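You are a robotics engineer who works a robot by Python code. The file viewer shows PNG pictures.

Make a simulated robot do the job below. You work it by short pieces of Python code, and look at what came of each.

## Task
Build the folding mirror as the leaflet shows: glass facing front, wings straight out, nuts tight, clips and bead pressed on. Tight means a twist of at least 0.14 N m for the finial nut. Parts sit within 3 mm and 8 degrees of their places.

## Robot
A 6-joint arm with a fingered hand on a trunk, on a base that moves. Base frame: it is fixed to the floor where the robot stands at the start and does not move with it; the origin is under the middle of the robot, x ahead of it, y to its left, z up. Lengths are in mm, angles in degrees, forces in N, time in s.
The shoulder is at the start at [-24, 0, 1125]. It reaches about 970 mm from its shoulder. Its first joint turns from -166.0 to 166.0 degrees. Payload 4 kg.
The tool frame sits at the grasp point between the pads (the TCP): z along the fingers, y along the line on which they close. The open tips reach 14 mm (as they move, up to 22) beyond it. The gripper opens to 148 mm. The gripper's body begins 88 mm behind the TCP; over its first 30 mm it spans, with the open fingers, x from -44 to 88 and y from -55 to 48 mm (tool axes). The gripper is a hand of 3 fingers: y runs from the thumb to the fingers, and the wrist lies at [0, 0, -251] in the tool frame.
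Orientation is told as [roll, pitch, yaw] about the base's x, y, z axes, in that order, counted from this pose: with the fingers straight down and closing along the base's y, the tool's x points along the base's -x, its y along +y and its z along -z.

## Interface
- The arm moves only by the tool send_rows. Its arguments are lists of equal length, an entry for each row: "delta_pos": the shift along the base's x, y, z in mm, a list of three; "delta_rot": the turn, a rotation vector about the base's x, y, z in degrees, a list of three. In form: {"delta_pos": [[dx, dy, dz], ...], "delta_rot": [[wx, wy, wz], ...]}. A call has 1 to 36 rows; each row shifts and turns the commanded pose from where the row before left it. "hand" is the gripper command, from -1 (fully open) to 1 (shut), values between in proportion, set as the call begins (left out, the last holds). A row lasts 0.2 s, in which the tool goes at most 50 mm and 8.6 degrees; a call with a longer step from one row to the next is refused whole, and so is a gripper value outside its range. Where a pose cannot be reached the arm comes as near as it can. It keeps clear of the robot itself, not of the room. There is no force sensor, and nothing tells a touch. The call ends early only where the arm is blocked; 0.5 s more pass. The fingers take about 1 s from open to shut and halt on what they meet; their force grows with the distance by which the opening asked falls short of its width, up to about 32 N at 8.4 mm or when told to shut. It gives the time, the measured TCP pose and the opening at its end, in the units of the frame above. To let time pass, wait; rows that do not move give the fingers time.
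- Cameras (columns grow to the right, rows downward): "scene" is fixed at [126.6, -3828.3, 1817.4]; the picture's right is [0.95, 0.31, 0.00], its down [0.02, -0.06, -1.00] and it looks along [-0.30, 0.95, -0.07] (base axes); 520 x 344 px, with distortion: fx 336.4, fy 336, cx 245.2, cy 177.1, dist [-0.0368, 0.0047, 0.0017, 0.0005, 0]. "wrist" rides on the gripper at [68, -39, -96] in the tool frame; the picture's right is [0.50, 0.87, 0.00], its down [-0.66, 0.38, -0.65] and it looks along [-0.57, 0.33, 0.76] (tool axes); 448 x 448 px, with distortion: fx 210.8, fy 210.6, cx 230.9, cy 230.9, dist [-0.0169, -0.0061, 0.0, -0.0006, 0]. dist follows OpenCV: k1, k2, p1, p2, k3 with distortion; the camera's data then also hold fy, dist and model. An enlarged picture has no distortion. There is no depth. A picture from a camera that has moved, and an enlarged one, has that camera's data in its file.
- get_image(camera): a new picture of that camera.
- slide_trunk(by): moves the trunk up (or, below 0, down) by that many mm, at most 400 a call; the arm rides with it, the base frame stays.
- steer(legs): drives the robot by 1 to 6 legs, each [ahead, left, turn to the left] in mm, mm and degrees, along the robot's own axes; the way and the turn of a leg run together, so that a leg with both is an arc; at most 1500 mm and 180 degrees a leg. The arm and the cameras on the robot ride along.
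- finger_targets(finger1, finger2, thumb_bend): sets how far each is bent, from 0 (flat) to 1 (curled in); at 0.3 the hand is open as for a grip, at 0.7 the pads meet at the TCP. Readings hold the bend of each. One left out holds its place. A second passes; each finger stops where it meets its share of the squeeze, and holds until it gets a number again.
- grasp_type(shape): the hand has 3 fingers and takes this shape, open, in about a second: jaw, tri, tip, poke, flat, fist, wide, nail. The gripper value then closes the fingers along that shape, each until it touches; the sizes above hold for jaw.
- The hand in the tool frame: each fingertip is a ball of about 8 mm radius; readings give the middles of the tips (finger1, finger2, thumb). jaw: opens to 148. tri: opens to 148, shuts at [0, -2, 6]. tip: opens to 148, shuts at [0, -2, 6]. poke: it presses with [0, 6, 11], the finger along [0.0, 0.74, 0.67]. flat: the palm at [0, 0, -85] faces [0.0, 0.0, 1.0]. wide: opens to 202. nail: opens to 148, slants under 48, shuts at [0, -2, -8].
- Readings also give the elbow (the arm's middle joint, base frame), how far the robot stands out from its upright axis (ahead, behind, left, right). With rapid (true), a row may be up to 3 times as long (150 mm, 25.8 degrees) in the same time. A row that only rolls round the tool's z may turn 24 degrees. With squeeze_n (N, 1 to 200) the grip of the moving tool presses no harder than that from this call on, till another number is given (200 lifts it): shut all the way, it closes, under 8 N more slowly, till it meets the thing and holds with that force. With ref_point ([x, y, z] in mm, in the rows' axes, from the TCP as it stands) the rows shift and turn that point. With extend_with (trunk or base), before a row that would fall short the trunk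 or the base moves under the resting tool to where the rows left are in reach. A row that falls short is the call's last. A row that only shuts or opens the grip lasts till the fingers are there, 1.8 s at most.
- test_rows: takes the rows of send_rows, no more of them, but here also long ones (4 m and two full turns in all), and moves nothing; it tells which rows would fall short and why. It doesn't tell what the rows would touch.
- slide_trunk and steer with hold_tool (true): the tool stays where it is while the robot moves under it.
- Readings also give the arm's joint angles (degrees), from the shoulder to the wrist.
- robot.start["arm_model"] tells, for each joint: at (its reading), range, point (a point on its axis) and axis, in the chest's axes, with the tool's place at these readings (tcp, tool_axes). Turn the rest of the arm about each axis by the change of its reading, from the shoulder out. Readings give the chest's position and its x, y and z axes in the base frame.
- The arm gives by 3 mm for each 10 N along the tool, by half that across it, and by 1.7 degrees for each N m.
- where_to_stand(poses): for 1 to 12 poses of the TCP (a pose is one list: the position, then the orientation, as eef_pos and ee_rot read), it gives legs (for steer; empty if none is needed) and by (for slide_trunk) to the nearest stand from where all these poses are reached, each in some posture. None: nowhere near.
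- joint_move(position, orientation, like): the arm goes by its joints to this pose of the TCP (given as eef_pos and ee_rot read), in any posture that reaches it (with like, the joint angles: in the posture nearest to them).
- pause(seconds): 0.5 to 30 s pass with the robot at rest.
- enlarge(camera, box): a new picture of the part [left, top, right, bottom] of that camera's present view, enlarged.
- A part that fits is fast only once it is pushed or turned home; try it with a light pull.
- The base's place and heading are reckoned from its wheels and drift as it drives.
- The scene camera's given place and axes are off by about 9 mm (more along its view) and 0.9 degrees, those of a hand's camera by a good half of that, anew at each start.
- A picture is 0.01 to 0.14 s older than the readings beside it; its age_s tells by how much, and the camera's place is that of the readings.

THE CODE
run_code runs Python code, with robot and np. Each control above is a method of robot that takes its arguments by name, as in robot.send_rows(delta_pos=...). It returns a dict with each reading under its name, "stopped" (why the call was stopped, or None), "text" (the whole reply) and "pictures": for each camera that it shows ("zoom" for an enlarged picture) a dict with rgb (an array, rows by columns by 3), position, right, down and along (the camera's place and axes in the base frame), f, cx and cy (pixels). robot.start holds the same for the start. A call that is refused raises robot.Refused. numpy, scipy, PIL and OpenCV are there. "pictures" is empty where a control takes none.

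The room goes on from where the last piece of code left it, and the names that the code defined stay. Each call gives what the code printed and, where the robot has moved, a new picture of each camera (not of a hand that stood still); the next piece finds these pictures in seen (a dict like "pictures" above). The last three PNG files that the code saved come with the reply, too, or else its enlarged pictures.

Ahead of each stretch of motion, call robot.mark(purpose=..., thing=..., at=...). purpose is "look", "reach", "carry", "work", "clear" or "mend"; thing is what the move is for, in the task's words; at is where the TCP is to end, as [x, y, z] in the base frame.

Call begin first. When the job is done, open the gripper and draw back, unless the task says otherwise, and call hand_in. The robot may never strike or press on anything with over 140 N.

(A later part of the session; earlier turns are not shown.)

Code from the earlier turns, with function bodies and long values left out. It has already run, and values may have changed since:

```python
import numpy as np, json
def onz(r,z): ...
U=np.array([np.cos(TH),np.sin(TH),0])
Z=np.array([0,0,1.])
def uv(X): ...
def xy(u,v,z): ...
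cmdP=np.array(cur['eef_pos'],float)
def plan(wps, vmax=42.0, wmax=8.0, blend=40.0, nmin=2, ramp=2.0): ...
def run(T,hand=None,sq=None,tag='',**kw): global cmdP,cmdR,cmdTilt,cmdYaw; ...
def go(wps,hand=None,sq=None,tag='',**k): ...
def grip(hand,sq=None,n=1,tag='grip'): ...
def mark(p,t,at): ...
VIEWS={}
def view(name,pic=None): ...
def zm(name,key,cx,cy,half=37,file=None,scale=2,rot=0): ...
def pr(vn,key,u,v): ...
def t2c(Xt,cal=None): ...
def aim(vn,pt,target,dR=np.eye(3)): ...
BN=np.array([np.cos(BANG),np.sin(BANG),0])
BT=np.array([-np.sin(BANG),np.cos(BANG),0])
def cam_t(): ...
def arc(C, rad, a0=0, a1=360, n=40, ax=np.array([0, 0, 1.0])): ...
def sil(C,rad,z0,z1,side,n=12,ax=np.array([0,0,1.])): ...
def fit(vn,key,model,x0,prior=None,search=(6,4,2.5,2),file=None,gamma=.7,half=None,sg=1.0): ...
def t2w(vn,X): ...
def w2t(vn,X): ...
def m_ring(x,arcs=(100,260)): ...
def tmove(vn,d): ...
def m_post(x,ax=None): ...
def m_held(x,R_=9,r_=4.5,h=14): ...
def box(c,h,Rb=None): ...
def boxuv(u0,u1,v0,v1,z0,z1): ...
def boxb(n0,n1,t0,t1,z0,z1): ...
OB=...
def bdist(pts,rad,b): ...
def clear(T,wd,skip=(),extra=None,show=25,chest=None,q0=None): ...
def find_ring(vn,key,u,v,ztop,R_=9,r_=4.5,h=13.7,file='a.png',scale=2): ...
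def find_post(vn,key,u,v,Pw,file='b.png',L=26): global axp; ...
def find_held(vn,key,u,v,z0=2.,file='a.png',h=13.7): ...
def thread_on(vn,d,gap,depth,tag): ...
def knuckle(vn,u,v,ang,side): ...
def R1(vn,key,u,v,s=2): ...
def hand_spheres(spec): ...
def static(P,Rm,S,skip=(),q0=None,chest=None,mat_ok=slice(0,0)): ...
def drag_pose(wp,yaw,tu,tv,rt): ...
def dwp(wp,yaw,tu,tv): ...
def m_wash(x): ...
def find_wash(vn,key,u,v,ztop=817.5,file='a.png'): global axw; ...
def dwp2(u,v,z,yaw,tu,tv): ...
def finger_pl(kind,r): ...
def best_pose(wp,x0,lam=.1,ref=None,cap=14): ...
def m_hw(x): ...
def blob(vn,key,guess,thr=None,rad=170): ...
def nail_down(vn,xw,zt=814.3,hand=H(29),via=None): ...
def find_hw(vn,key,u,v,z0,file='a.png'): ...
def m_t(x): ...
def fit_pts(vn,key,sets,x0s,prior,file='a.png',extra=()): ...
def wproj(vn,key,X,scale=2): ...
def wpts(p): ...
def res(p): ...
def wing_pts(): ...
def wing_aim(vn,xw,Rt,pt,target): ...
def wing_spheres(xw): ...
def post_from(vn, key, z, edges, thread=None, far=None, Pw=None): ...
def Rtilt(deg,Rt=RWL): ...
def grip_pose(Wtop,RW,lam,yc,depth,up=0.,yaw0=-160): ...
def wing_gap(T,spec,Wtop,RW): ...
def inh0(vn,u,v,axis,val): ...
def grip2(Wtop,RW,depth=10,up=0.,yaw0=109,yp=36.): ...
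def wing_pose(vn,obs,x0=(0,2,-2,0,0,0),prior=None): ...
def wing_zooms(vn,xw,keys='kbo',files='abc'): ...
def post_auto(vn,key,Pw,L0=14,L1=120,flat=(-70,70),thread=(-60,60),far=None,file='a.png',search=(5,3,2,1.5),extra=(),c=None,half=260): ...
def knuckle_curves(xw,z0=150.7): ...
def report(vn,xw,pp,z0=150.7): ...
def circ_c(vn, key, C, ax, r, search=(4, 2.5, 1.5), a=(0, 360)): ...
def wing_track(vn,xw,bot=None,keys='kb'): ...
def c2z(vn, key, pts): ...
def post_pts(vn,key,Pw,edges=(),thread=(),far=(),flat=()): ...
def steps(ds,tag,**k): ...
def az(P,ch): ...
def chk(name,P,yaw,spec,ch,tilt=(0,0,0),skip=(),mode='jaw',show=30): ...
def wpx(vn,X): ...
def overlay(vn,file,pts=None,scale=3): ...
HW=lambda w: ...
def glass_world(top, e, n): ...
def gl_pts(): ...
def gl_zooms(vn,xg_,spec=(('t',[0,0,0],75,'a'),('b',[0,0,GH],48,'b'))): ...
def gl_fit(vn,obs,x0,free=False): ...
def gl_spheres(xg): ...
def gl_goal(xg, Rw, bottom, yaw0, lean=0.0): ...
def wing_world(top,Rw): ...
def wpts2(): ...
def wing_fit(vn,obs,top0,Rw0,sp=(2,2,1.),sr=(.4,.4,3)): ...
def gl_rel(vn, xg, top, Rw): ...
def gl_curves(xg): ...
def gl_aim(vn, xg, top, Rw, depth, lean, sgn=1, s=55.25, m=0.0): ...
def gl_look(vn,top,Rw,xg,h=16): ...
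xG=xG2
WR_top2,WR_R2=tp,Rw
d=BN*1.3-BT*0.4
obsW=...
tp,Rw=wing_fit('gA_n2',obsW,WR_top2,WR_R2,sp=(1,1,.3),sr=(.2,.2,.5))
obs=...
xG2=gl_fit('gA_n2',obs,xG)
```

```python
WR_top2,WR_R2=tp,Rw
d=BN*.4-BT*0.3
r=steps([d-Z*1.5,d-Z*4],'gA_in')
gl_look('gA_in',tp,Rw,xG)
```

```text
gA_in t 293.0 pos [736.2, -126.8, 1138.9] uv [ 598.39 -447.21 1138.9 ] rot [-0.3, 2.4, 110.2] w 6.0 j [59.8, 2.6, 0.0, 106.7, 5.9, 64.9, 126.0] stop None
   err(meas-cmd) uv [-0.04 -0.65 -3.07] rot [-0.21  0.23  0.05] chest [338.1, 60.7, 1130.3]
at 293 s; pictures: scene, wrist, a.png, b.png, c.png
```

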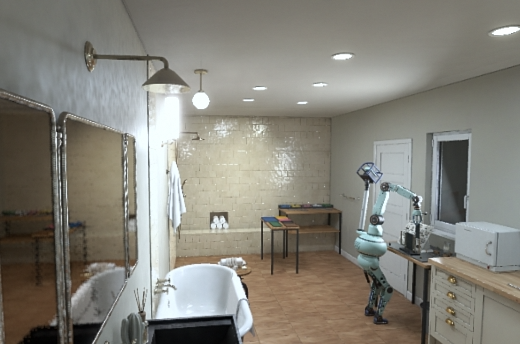

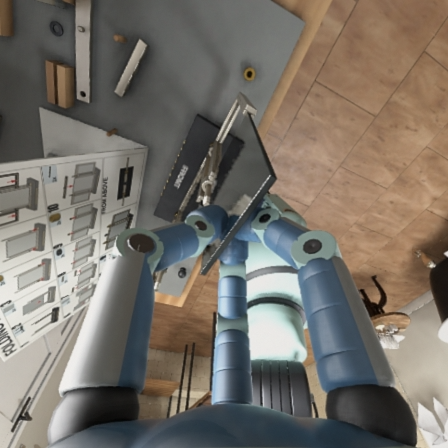

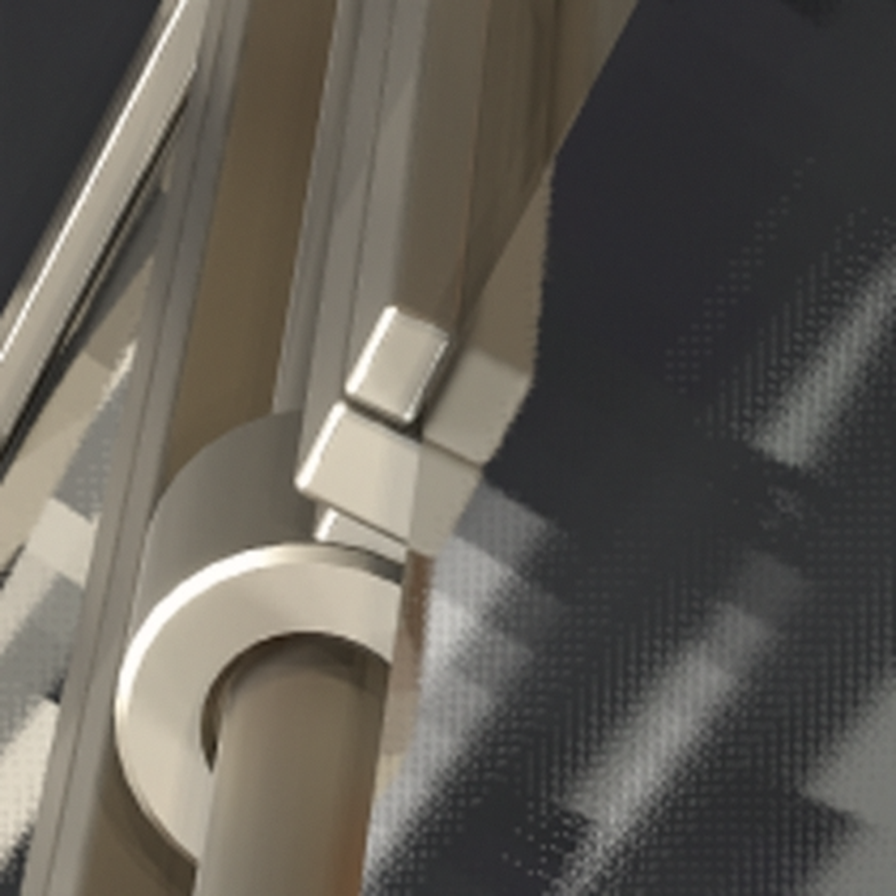

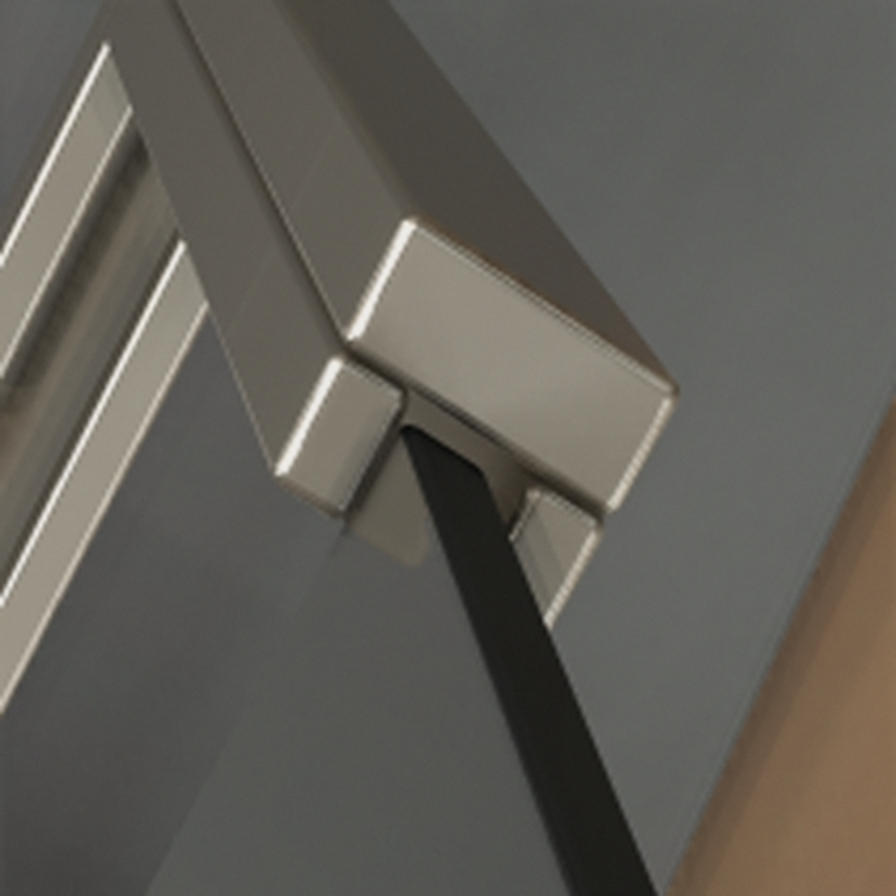

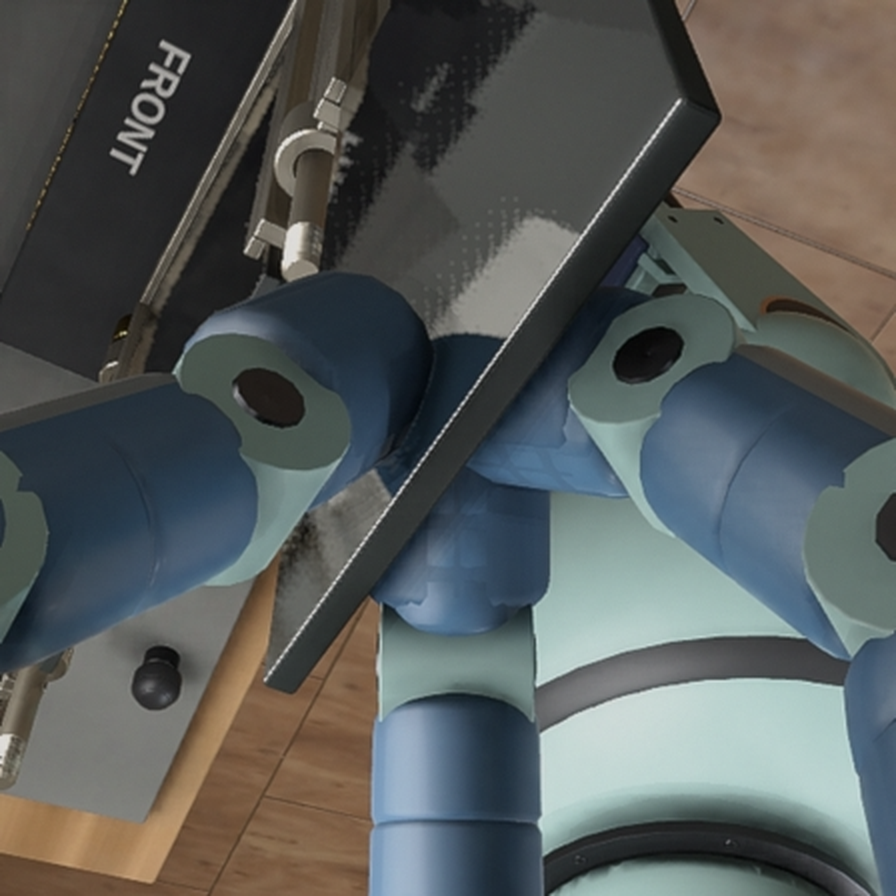

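```python
obsW={'top':dict(lipM=(389,304),lipMi=(452,336),webM=(294,488),w1M=(341,399)),
 'olP':dict(obM=(408,214),obP=(681,391),oiM=(344,345),oiP=(609,517),olM=(273,473),olMi=(342,521),oM=(106,44))}
tp,Rw=wing_fit('gA_in',obsW,WR_top2,WR_R2,sp=(1,1,.3),sr=(.2,.2,.5))
o=gl_rel('gA_in',xG,tp,Rw)
WR_top2,WR_R2=tp,Rw
w1=gl_aim('gA_in',xG,tp,Rw,14,0.6);w2=gl_aim('gA_in',xG,tp,Rw,32,0.);print(uv(w1[0]-cmdP),uv(w2[0]-cmdP))
mark('work','wing glass',w2[0]-Z*108)
r=go([w1,w2],vmax=8,blend=5,tag='gA_in2')
gl_look('gA_in2',tp,Rw,xG,h=20)
```

```text
wing shift (n,t,z) [-0.1  -0.71 -0.19] rot [0.03 0.04 0.1 ] sd [0.1  0.06 0.23 0.07 0.06 0.07] res [ 0.  0.  4.  3. -1. -0. -2. -0.  1. -3. -0.  2. -3. -4.  1.  2. -2.  1.  2.  0. -0. -0.]
{'Bx': array([-0.63, 94.23,  1.36]), 'B_x': array([-0.39, 16.26,  3.27]), 'Tx': array([  -1.25,   90.47, -151.6 ]), 'T_x': array([  -1.01,   12.5 , -149.68])}
dR [ 0.84  0.06 -0.17]
dR [ 1.4   0.27 -0.18]
[ -1.3   -1.79 -11.58] [ -1.49  -3.17 -29.5 ]
gA_in2 t 294.8 pos [735.0, -129.7, 1108.9] uv [ 596.01 -449.25 1108.9 ] rot [-0.8, 0.7, 110.2] w 6.0 j [60.6, 5.1, 0.0, 109.0, 7.8, 61.3, 123.7] stop None
   err(meas-cmd) uv [-0.93  0.49 -3.56] rot [0.16 0.07 0.25] chest [338.0, 60.8, 1130.3]
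at 295 s; pictures: scene, wrist, a.png, b.png, c.png
```

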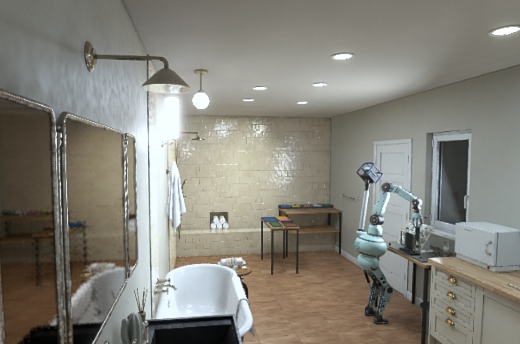

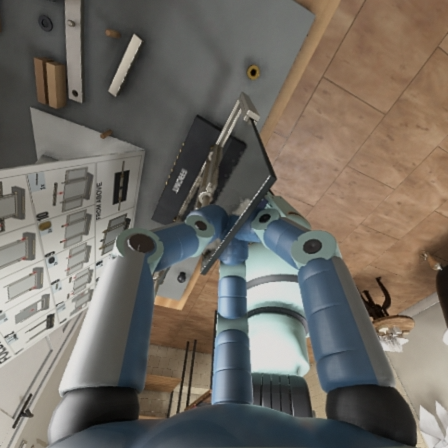

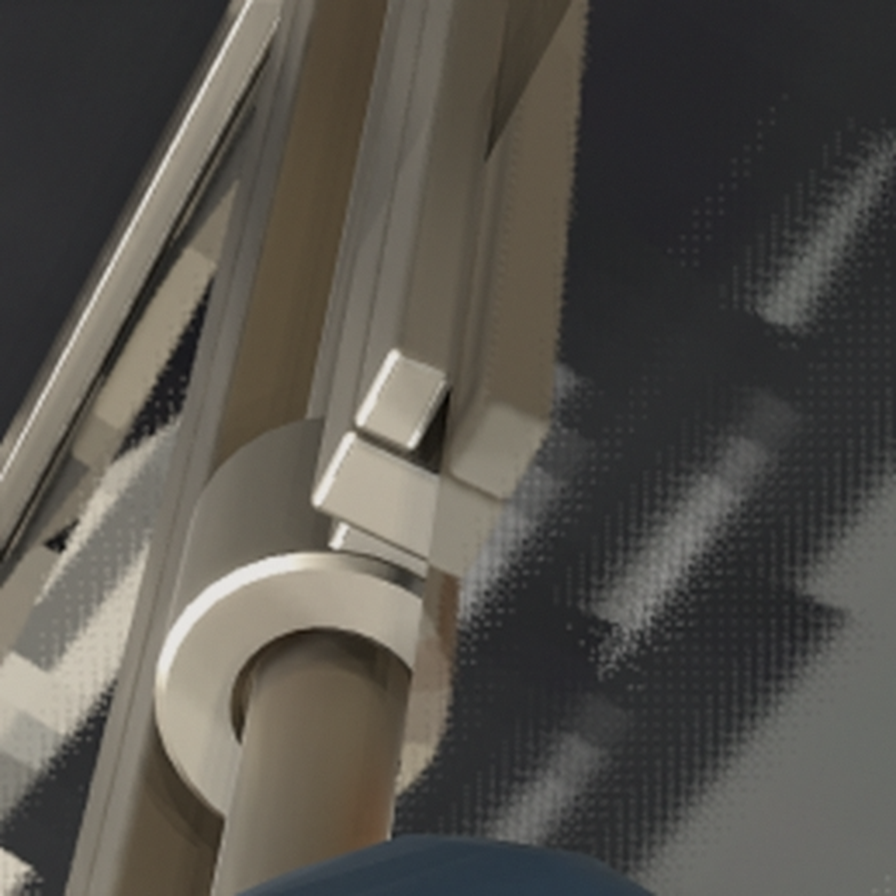

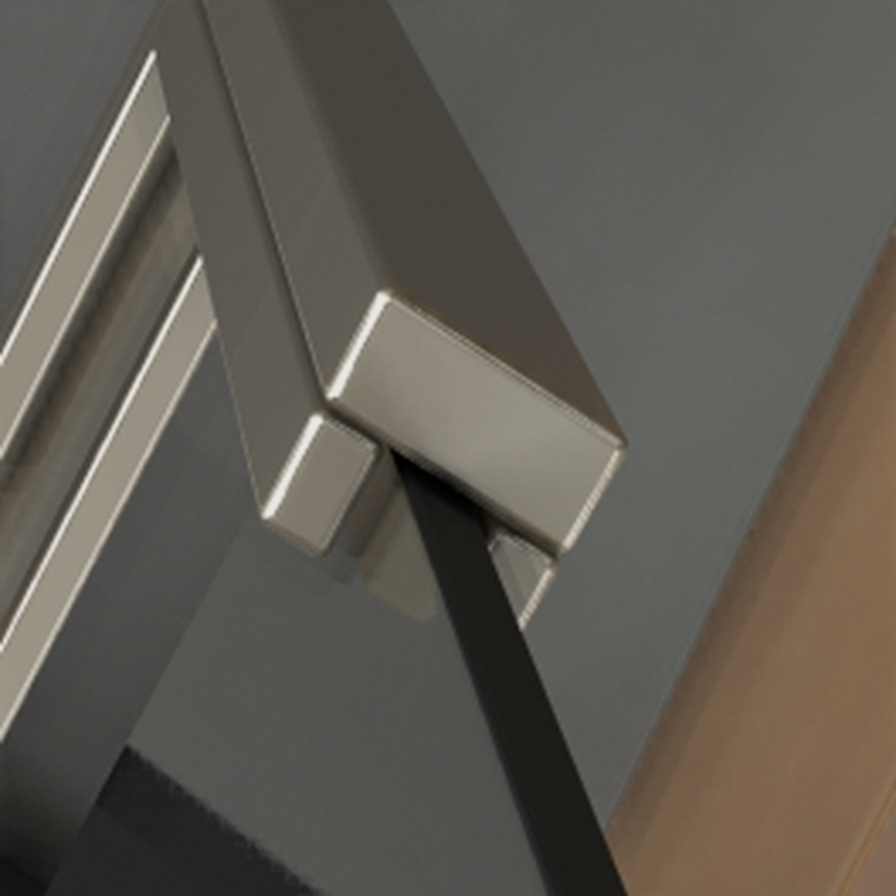

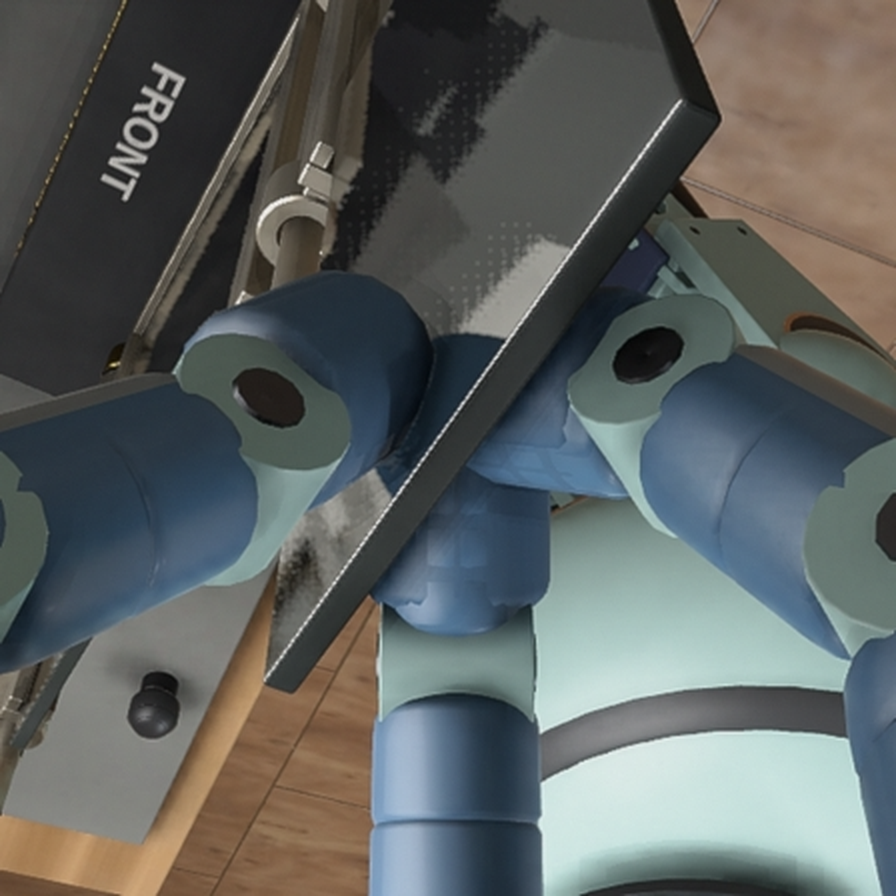

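```python
T=plan([(cmdP-Z*110+U*.8,None)],vmax=18);clear(T,6,show=25);clear(T[-1:],26,show=25)
r=go([(cmdP-Z*100+U*.8,None)],vmax=18,tag='gA_low')
vn='gA_low';view(vn)['sp']=(1.5,.2)
n=t2c(xG[:3])[0]*VIEWS[vn]['pic']['f']+[230.9,230.9];zm(vn,'t',n[0],n[1],75,'c.png')
n=t2c(xG[:3]+[10,0,152])[0]*VIEWS[vn]['pic']['f']+[230.9,230.9];zm(vn,'b',n[0],n[1],35,'b.png')
```

```text
clearance {'wR_in': (3.1, 9.0, 'finger'), 'postR': (8.5, 8.0, 'finger'), 'wR_out': (13.1, 9.0, 'finger')} rows 9 | q min [ 59.   5.   0. 109.   8.  44. 123.] max [ 61.  14.   0. 118.   9.  62. 124.]
clearance {'wR_in': (-0.8, 0.0, 'finger'), 'wR_out': (8.5, 0.0, 'finger'), 'postR': (8.9, 0.0, 'finger'), 'frame': (23.3, 0.0, 'finger')} rows 0 | q min [ 59.  14.   0. 118.   9.  44. 123.] max [ 59.  14.   0. 118.   9.  44. 123.]
gA_low t 296.6 pos [736.5, -128.9, 1010.8] uv [ 597.71 -449.21 1010.8 ] rot [-0.8, 0.7, 110.2] w 6.0 j [59.0, 12.6, 0.0, 117.2, 9.4, 45.6, 122.6] stop None
   err(meas-cmd) uv [-0.03  0.52 -1.66] rot [0.16 0.07 0.25] chest [338.1, 60.8, 1130.3]
at 297 s; pictures: scene, wrist, c.png, b.png
```

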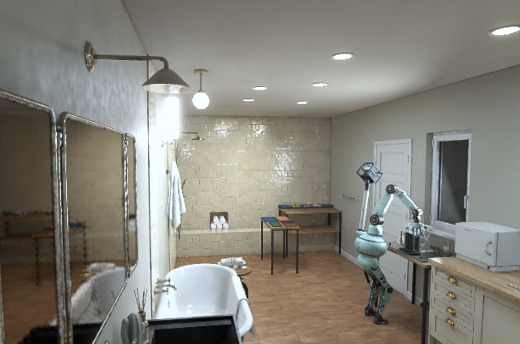

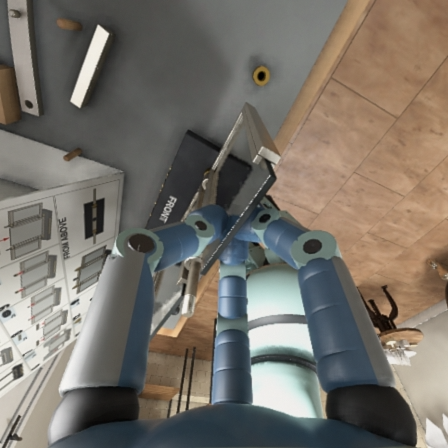

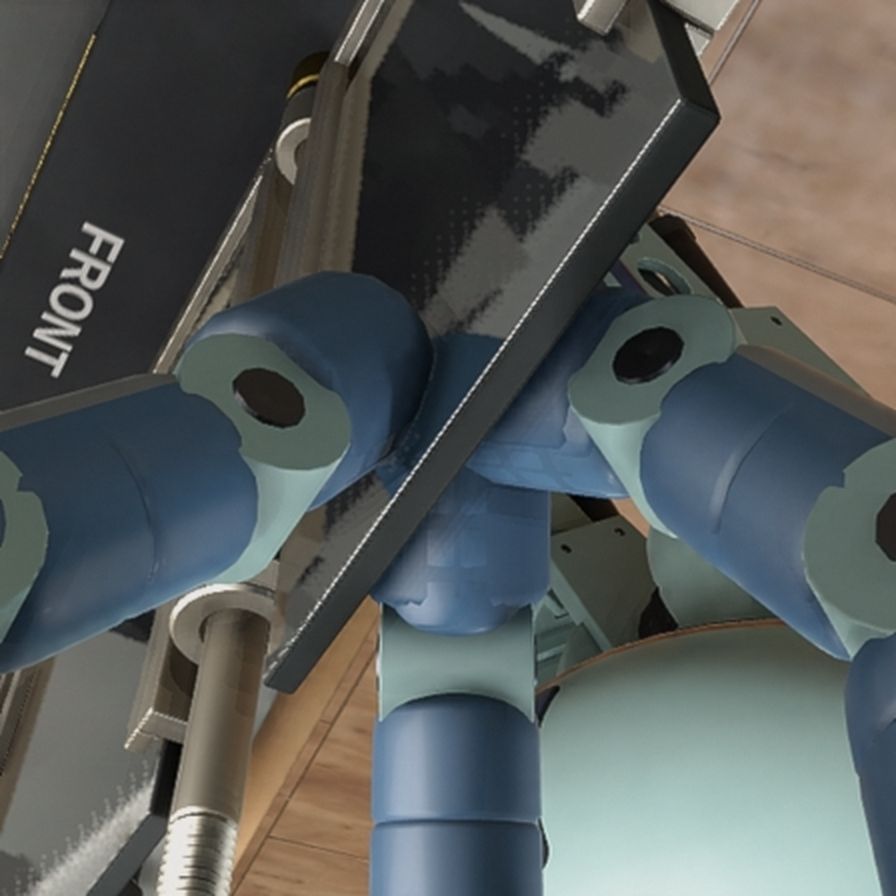

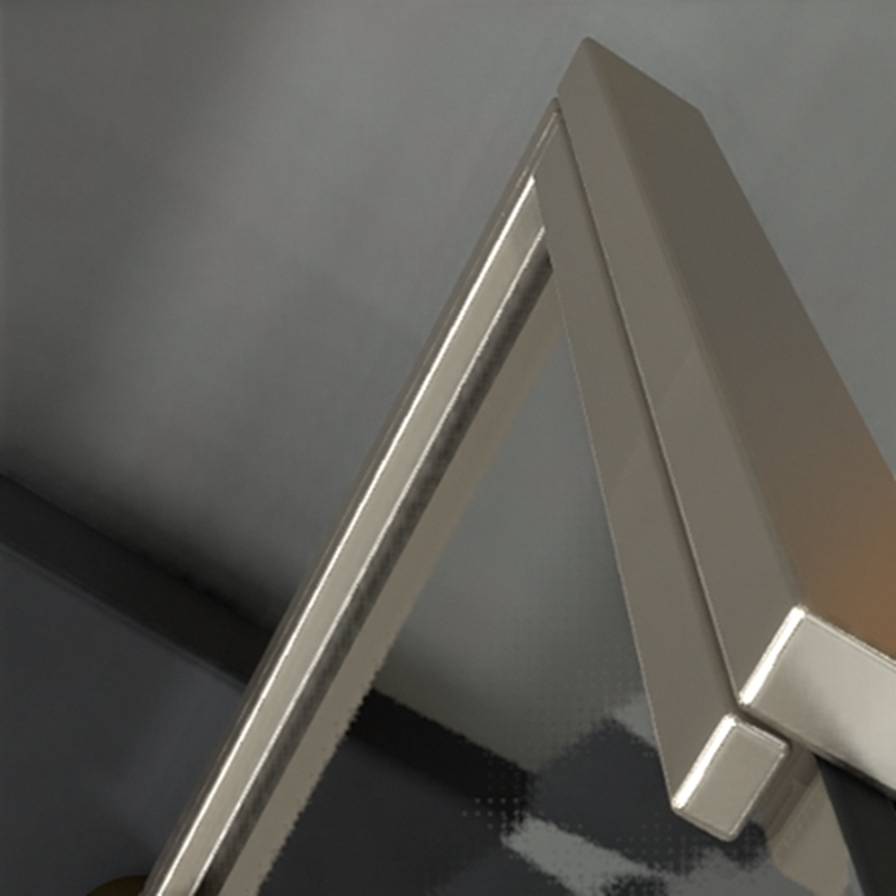

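```python
r=steps([-Z*4,-Z*8,-Z*11,-Z*13],'gA_seat')
vn='gA_seat';view(vn)['sp']=(1.5,.2);print(r['fingertips'])
n=t2c(xG[:3])[0]*VIEWS[vn]['pic']['f']+[230.9,230.9];zm(vn,'t',n[0],n[1],75,'c.png')
n=t2c(xG[:3]+[10,0,152])[0]*VIEWS[vn]['pic']['f']+[230.9,230.9];zm(vn,'b',n[0],n[1],35,'b.png')
```

```text
gA_seat t 297.6 pos [736.7, -129.5, 999.5] uv [ 597.61 -449.84  999.5 ] rot [-0.8, 0.8, 110.2] w 6.1 j [58.8, 13.7, 0.0, 117.9, 9.7, 43.7, 122.4] stop None
   err(meas-cmd) uv [-0.13 -0.11  0.04] rot [0.06 0.03 0.25] chest [337.9, 60.9, 1130.4]
[[5.8, 3.7, 3.8], [-3.7, 4.5, 5.0], [0.6, -10.7, 5.2]]
at 298 s; pictures: scene, wrist, c.png, b.png
```

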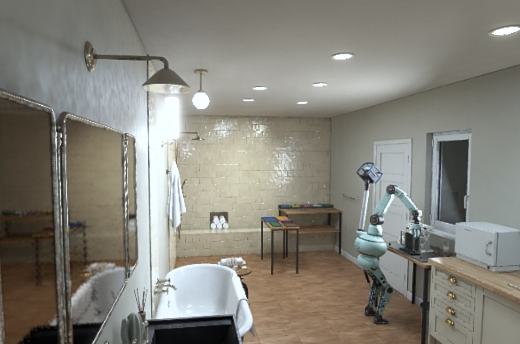

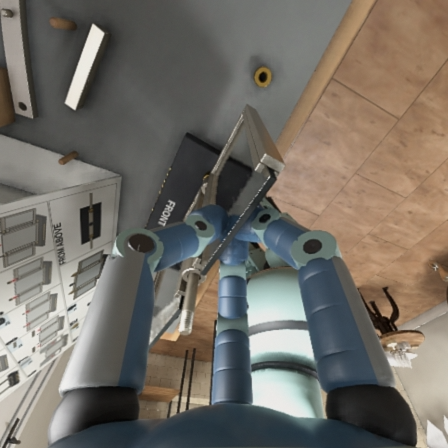

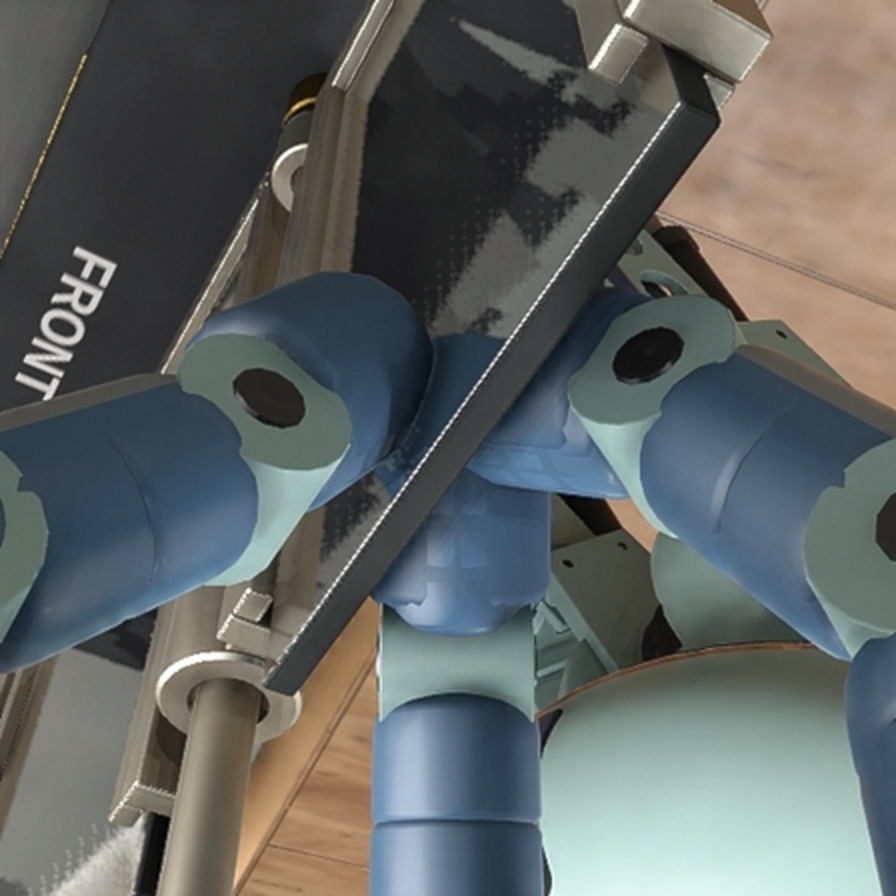

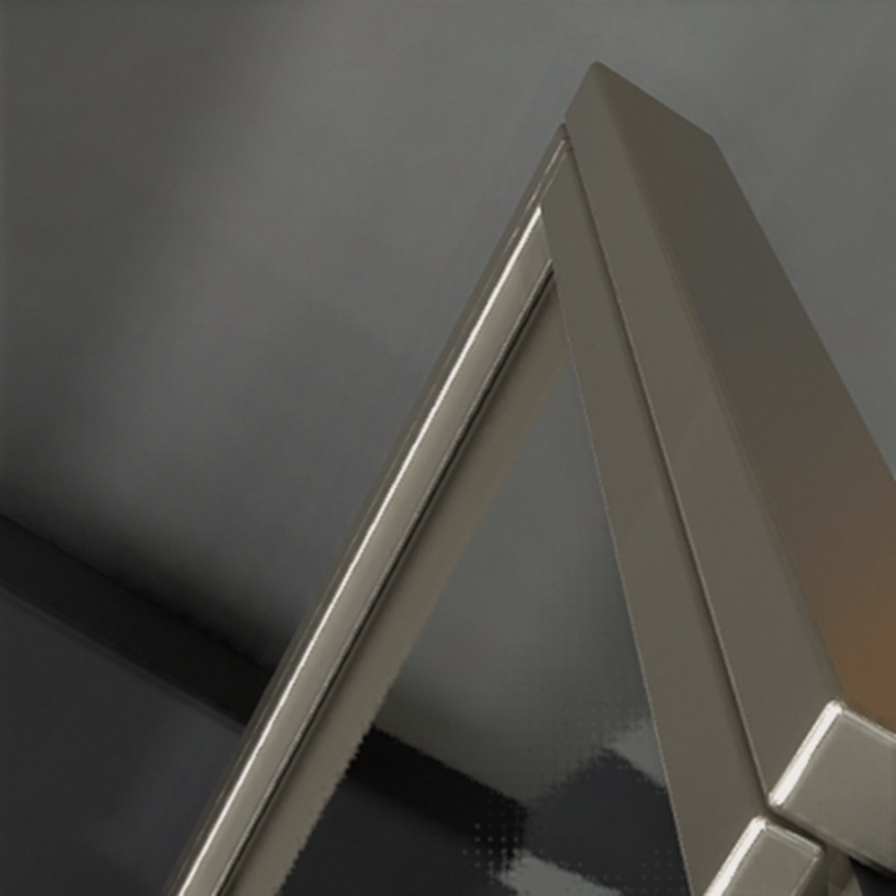

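```python
mark('clear','wing glass',cmdP+Z*45)
r=grip(HW(22),tag='gA_rel');print(r['fingertips'])
vn='gA_rel';view(vn)['sp']=(1.5,.2)
n=t2c(xG[:3])[0]*VIEWS[vn]['pic']['f']+[230.9,230.9];zm(vn,'t',n[0],n[1],75,'c.png')
OB['gR']=boxb(0,4,-183,-104,860,1012)
Ph=xy(873.2,-540,1003)
wps=[(cmdP+Z*55-BT*4,None),(xy(740,-510,1075),-246,np.zeros(3)),(Ph+Z*25-U*20,-243,np.zeros(3)),(Ph,-243,np.zeros(3))]
T=plan(wps,vmax=40,blend=40);clear(T,30,show=30)
```

```text
gA_rel t 298.8 pos [736.3, -128.5, 996.8] uv [ 597.71 -448.77  996.8 ] rot [-0.7, 0.8, 110.2] w 21.3 j [58.7, 13.8, 0.0, 118.0, 9.7, 43.4, 122.4] stop None
   err(meas-cmd) uv [-0.03  0.97 -2.66] rot [0.03 0.13 0.24] chest [338.0, 60.8, 1130.3]
[[16.0, 8.5, 5.8], [-16.8, 8.4, 5.8], [-0.5, -18.9, 6.0]]
clearance {'wR_in': (-1.7, 0.0, 'finger'), 'gR': (3.6, 0.0, 'finger'), 'wR_out': (7.0, 0.0, 'finger'), 'postR': (8.9, 0.0, 'finger'), 'frame': (21.6, 0.0, 'finger'), 'gB': (22.7, 11.0, 'finger'), 'glass': (25.2, 0.0, 'finger')} rows 11 | q min [ 43.  11.   0.  48.   5.  44. 123.] max [ 60.  51.   0. 118.  10.  76. 137.]
at 299 s; pictures: scene, wrist, c.png
```

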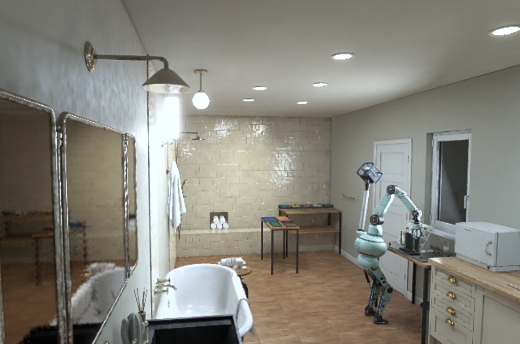

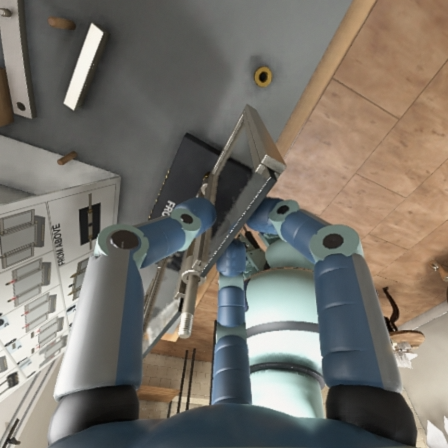

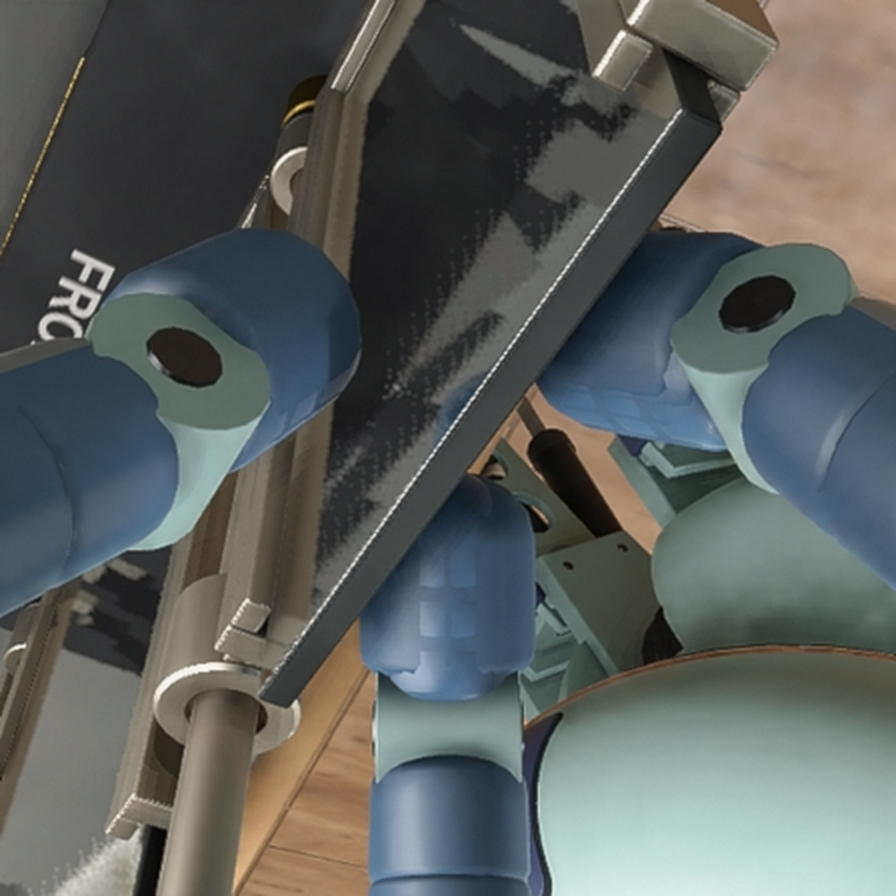

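```python
mark('reach','wing glass',Ph-Z*45)
r=run(T,tag='gB_hov')
vn='gB_hov';view(vn)['sp']=(1.5,.2)
n=wpx(vn,xy(876,-540,967))[0][0];zm(vn,'t',n[0],n[1],75,'a.png')
```

```text
gB_hov t 301.4 pos [1021.6, -84.8, 1001.1] uv [ 871.75 -539.35 1001.1 ] rot [0.2, 0.2, 117.1] w 21.3 j [42.6, 50.6, 0.0, 48.5, 5.1, 75.4, 137.4] stop None
   err(meas-cmd) uv [-1.45  0.65 -1.9 ] rot [-0.27  0.09  0.1 ] chest [338.1, 60.8, 1130.3]
at 301 s; pictures: scene, wrist, a.png
```

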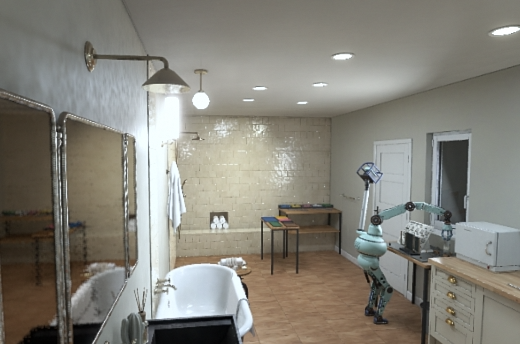

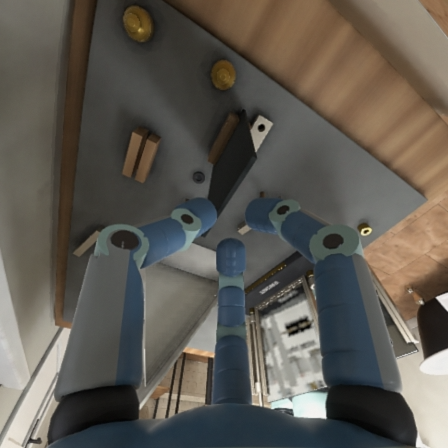

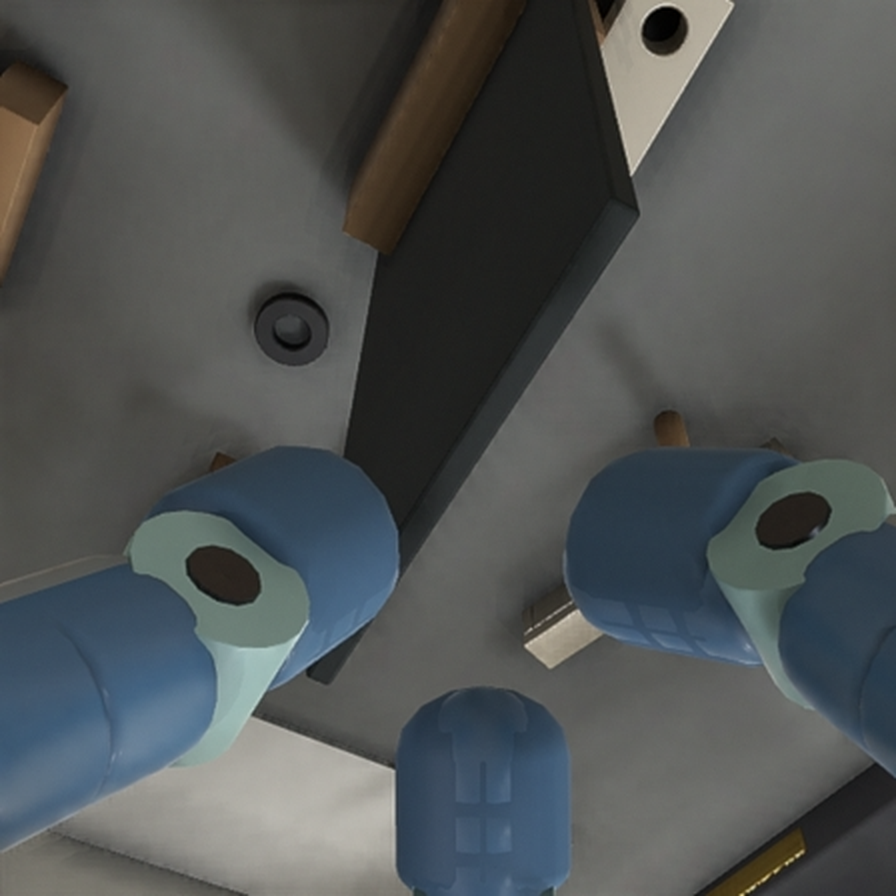

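```python
vn='gB_hov'
Pn=[onz(pr(vn,'t',*p),966.7) for p in ((612,198),(640,213),(306,675),(329,684))]
print([uv(p).round(1) for p in Pn],np.linalg.norm(Pn[0]-Pn[2]))
zm(vn,'b',238,130,35,'a.png');zm(vn,'f1',223,75,25,'b.png');zm(vn,'f2',138,26,25,'c.png');zm(vn,'sp1',366,230,15);zm(vn,'wa1',199,177,15);zm(vn,'clip2',95,240,30)
```

```text
[array([ 876.2, -576.4,  966.7]), array([ 872.6, -576.5,  966.7]), array([ 876.1, -497.6,  966.7]), array([ 872.5, -497.6,  966.7])] 78.80451242632354
at 301 s; pictures: a.png, b.png, c.png
```

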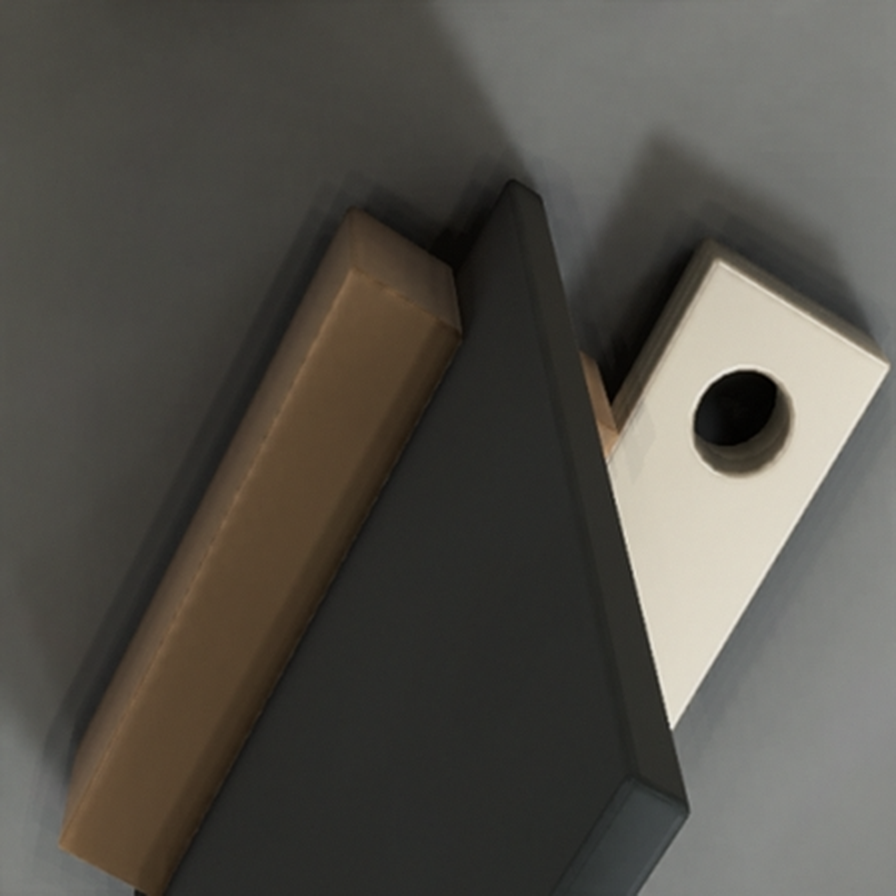

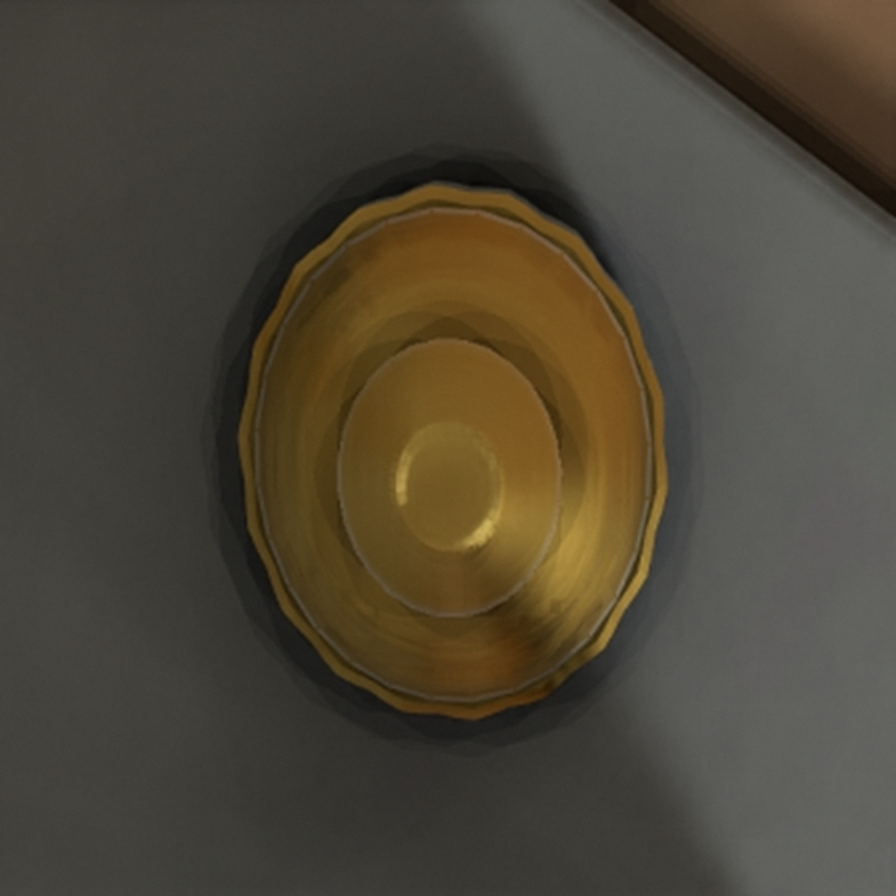

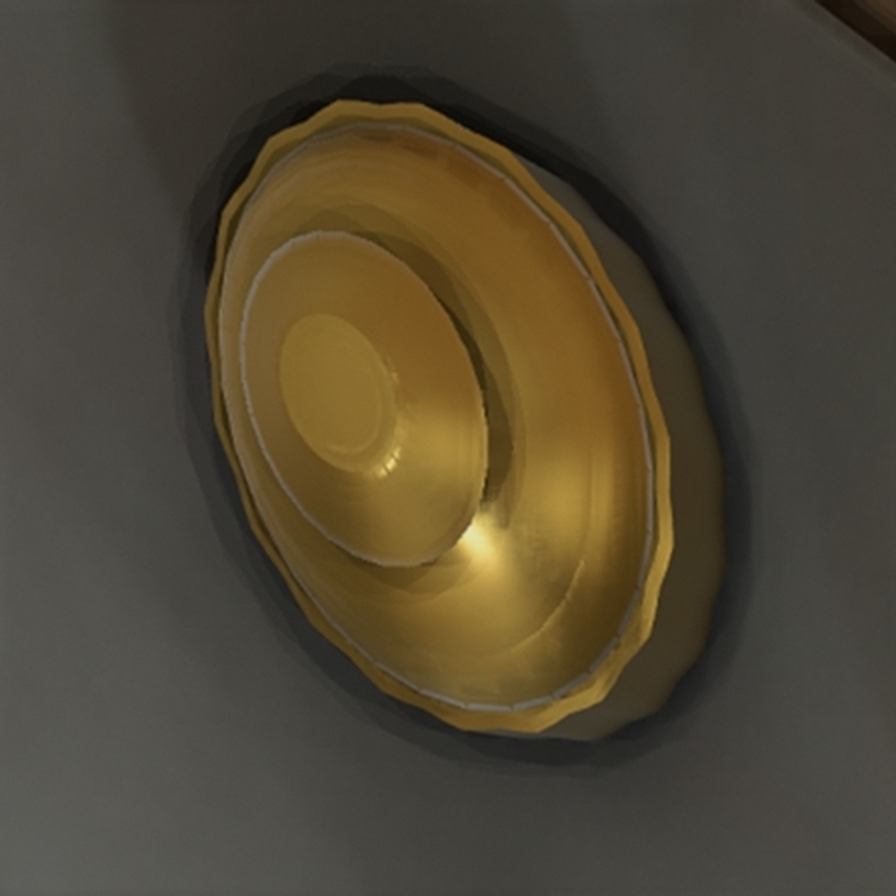

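```python
topB=xy(874.35,-537,967.2)
w=aim('gB_hov',np.array([0,-3.3,-10.]),topB);print(uv(w[0]),w[1:])
T=plan([(w[0]+Z*18,None),w],vmax=16,blend=10);clear(T,34,skip=('gB',),show=40)
mark('reach','wing glass',w[0])
r=run(T,hand=HW(34),sq=20,tag='gB_down')
vn='gB_down';view(vn)['sp']=(1.5,.2);print(w2t(vn,topB))
zm(vn,'t',232,220,75,'a.png')
```

```text
[ 872.9  -537.81  959.5 ] (np.float64(-243.0), array([0., 0., 0.]))
clearance {} rows 5 | q min [ 42.  51.   0.  48.   5.  70. 137.] max [ 43.  52.   0.  52.   5.  76. 137.]
gB_down t 302.6 pos [1022.6, -82.4, 957.2] uv [ 873.73 -537.67  957.2 ] rot [0.1, 0.2, 117.1] w 33.8 j [42.1, 52.5, 0.0, 51.8, 5.2, 70.0, 137.4] stop None
   err(meas-cmd) uv [ 0.84  0.14 -2.3 ] rot [-0.22 -0.    0.1 ] chest [338.1, 60.8, 1130.3]
[ 0.58 -1.23 -9.2 ]
at 303 s; pictures: scene, wrist, a.png
```

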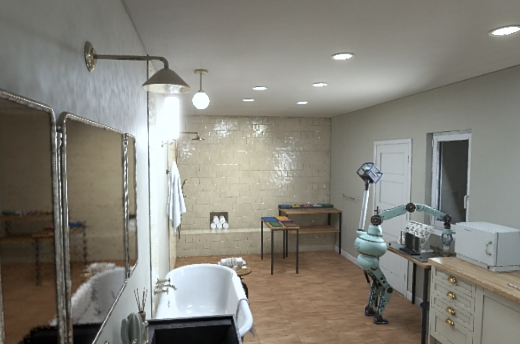

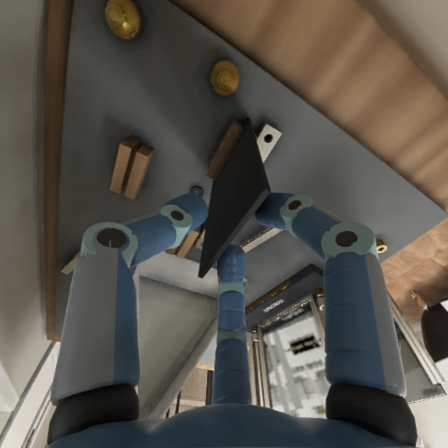

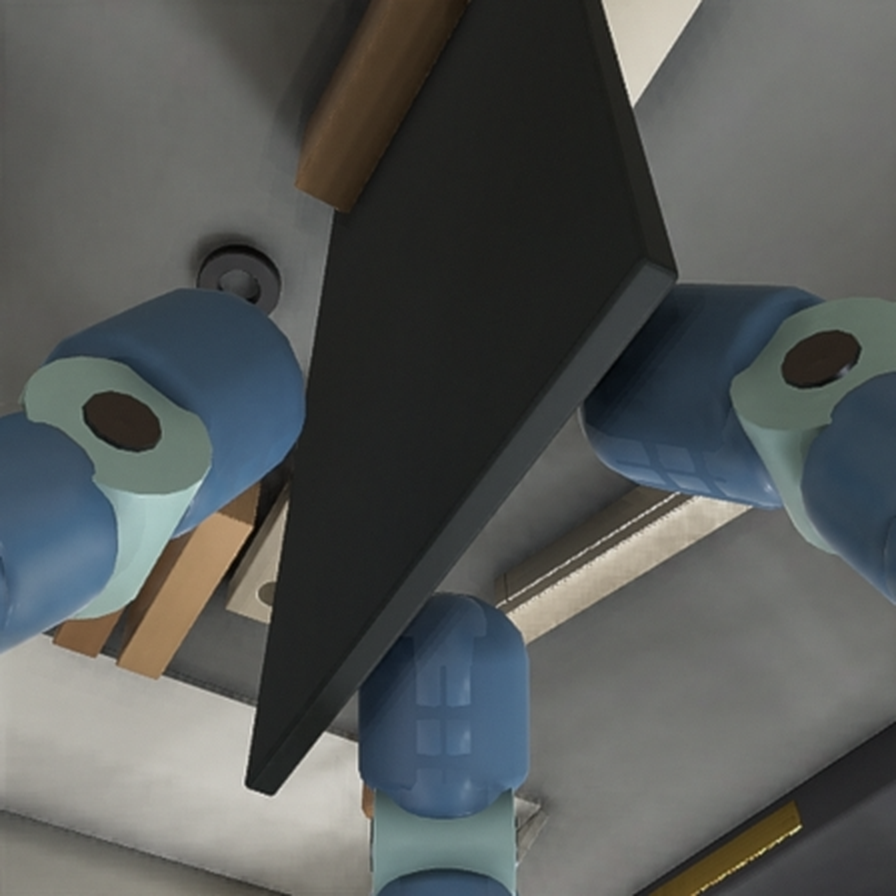

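```python
zm(vn,'f1',225,78,25);zm(vn,'f2',123,25,25);zm(vn,'clip1',255,240,35)
r=steps([-U*1.8,-U*1.8,-U*1.8,-U*1.8,-U*1.8],'gB_grip',hand=1,sq=20);print(r['fingertips'],r['bend'])
vn='gB_grip';view(vn)['sp']=(1.5,.2);zm(vn,'t',232,220,75,'a.png')
```

```text
gB_grip t 304.1 pos [1019.5, -82.0, 956.8] uv [ 871.15 -535.91  956.8 ] rot [0.1, 0.2, 117.1] w 4.6 j [42.3, 52.2, 0.0, 52.4, 5.2, 69.7, 137.2] stop None
   err(meas-cmd) uv [ 0.06  1.91 -2.7 ] rot [-0.22 -0.    0.1 ] chest [338.0, 60.8, 1130.3]
[[10.6, 7.6, 6.3], [-9.3, 6.3, 7.2], [0.5, -11.0, 6.9]] [0.67, 0.68, 0.69]
at 304 s; pictures: scene, wrist, a.png
```

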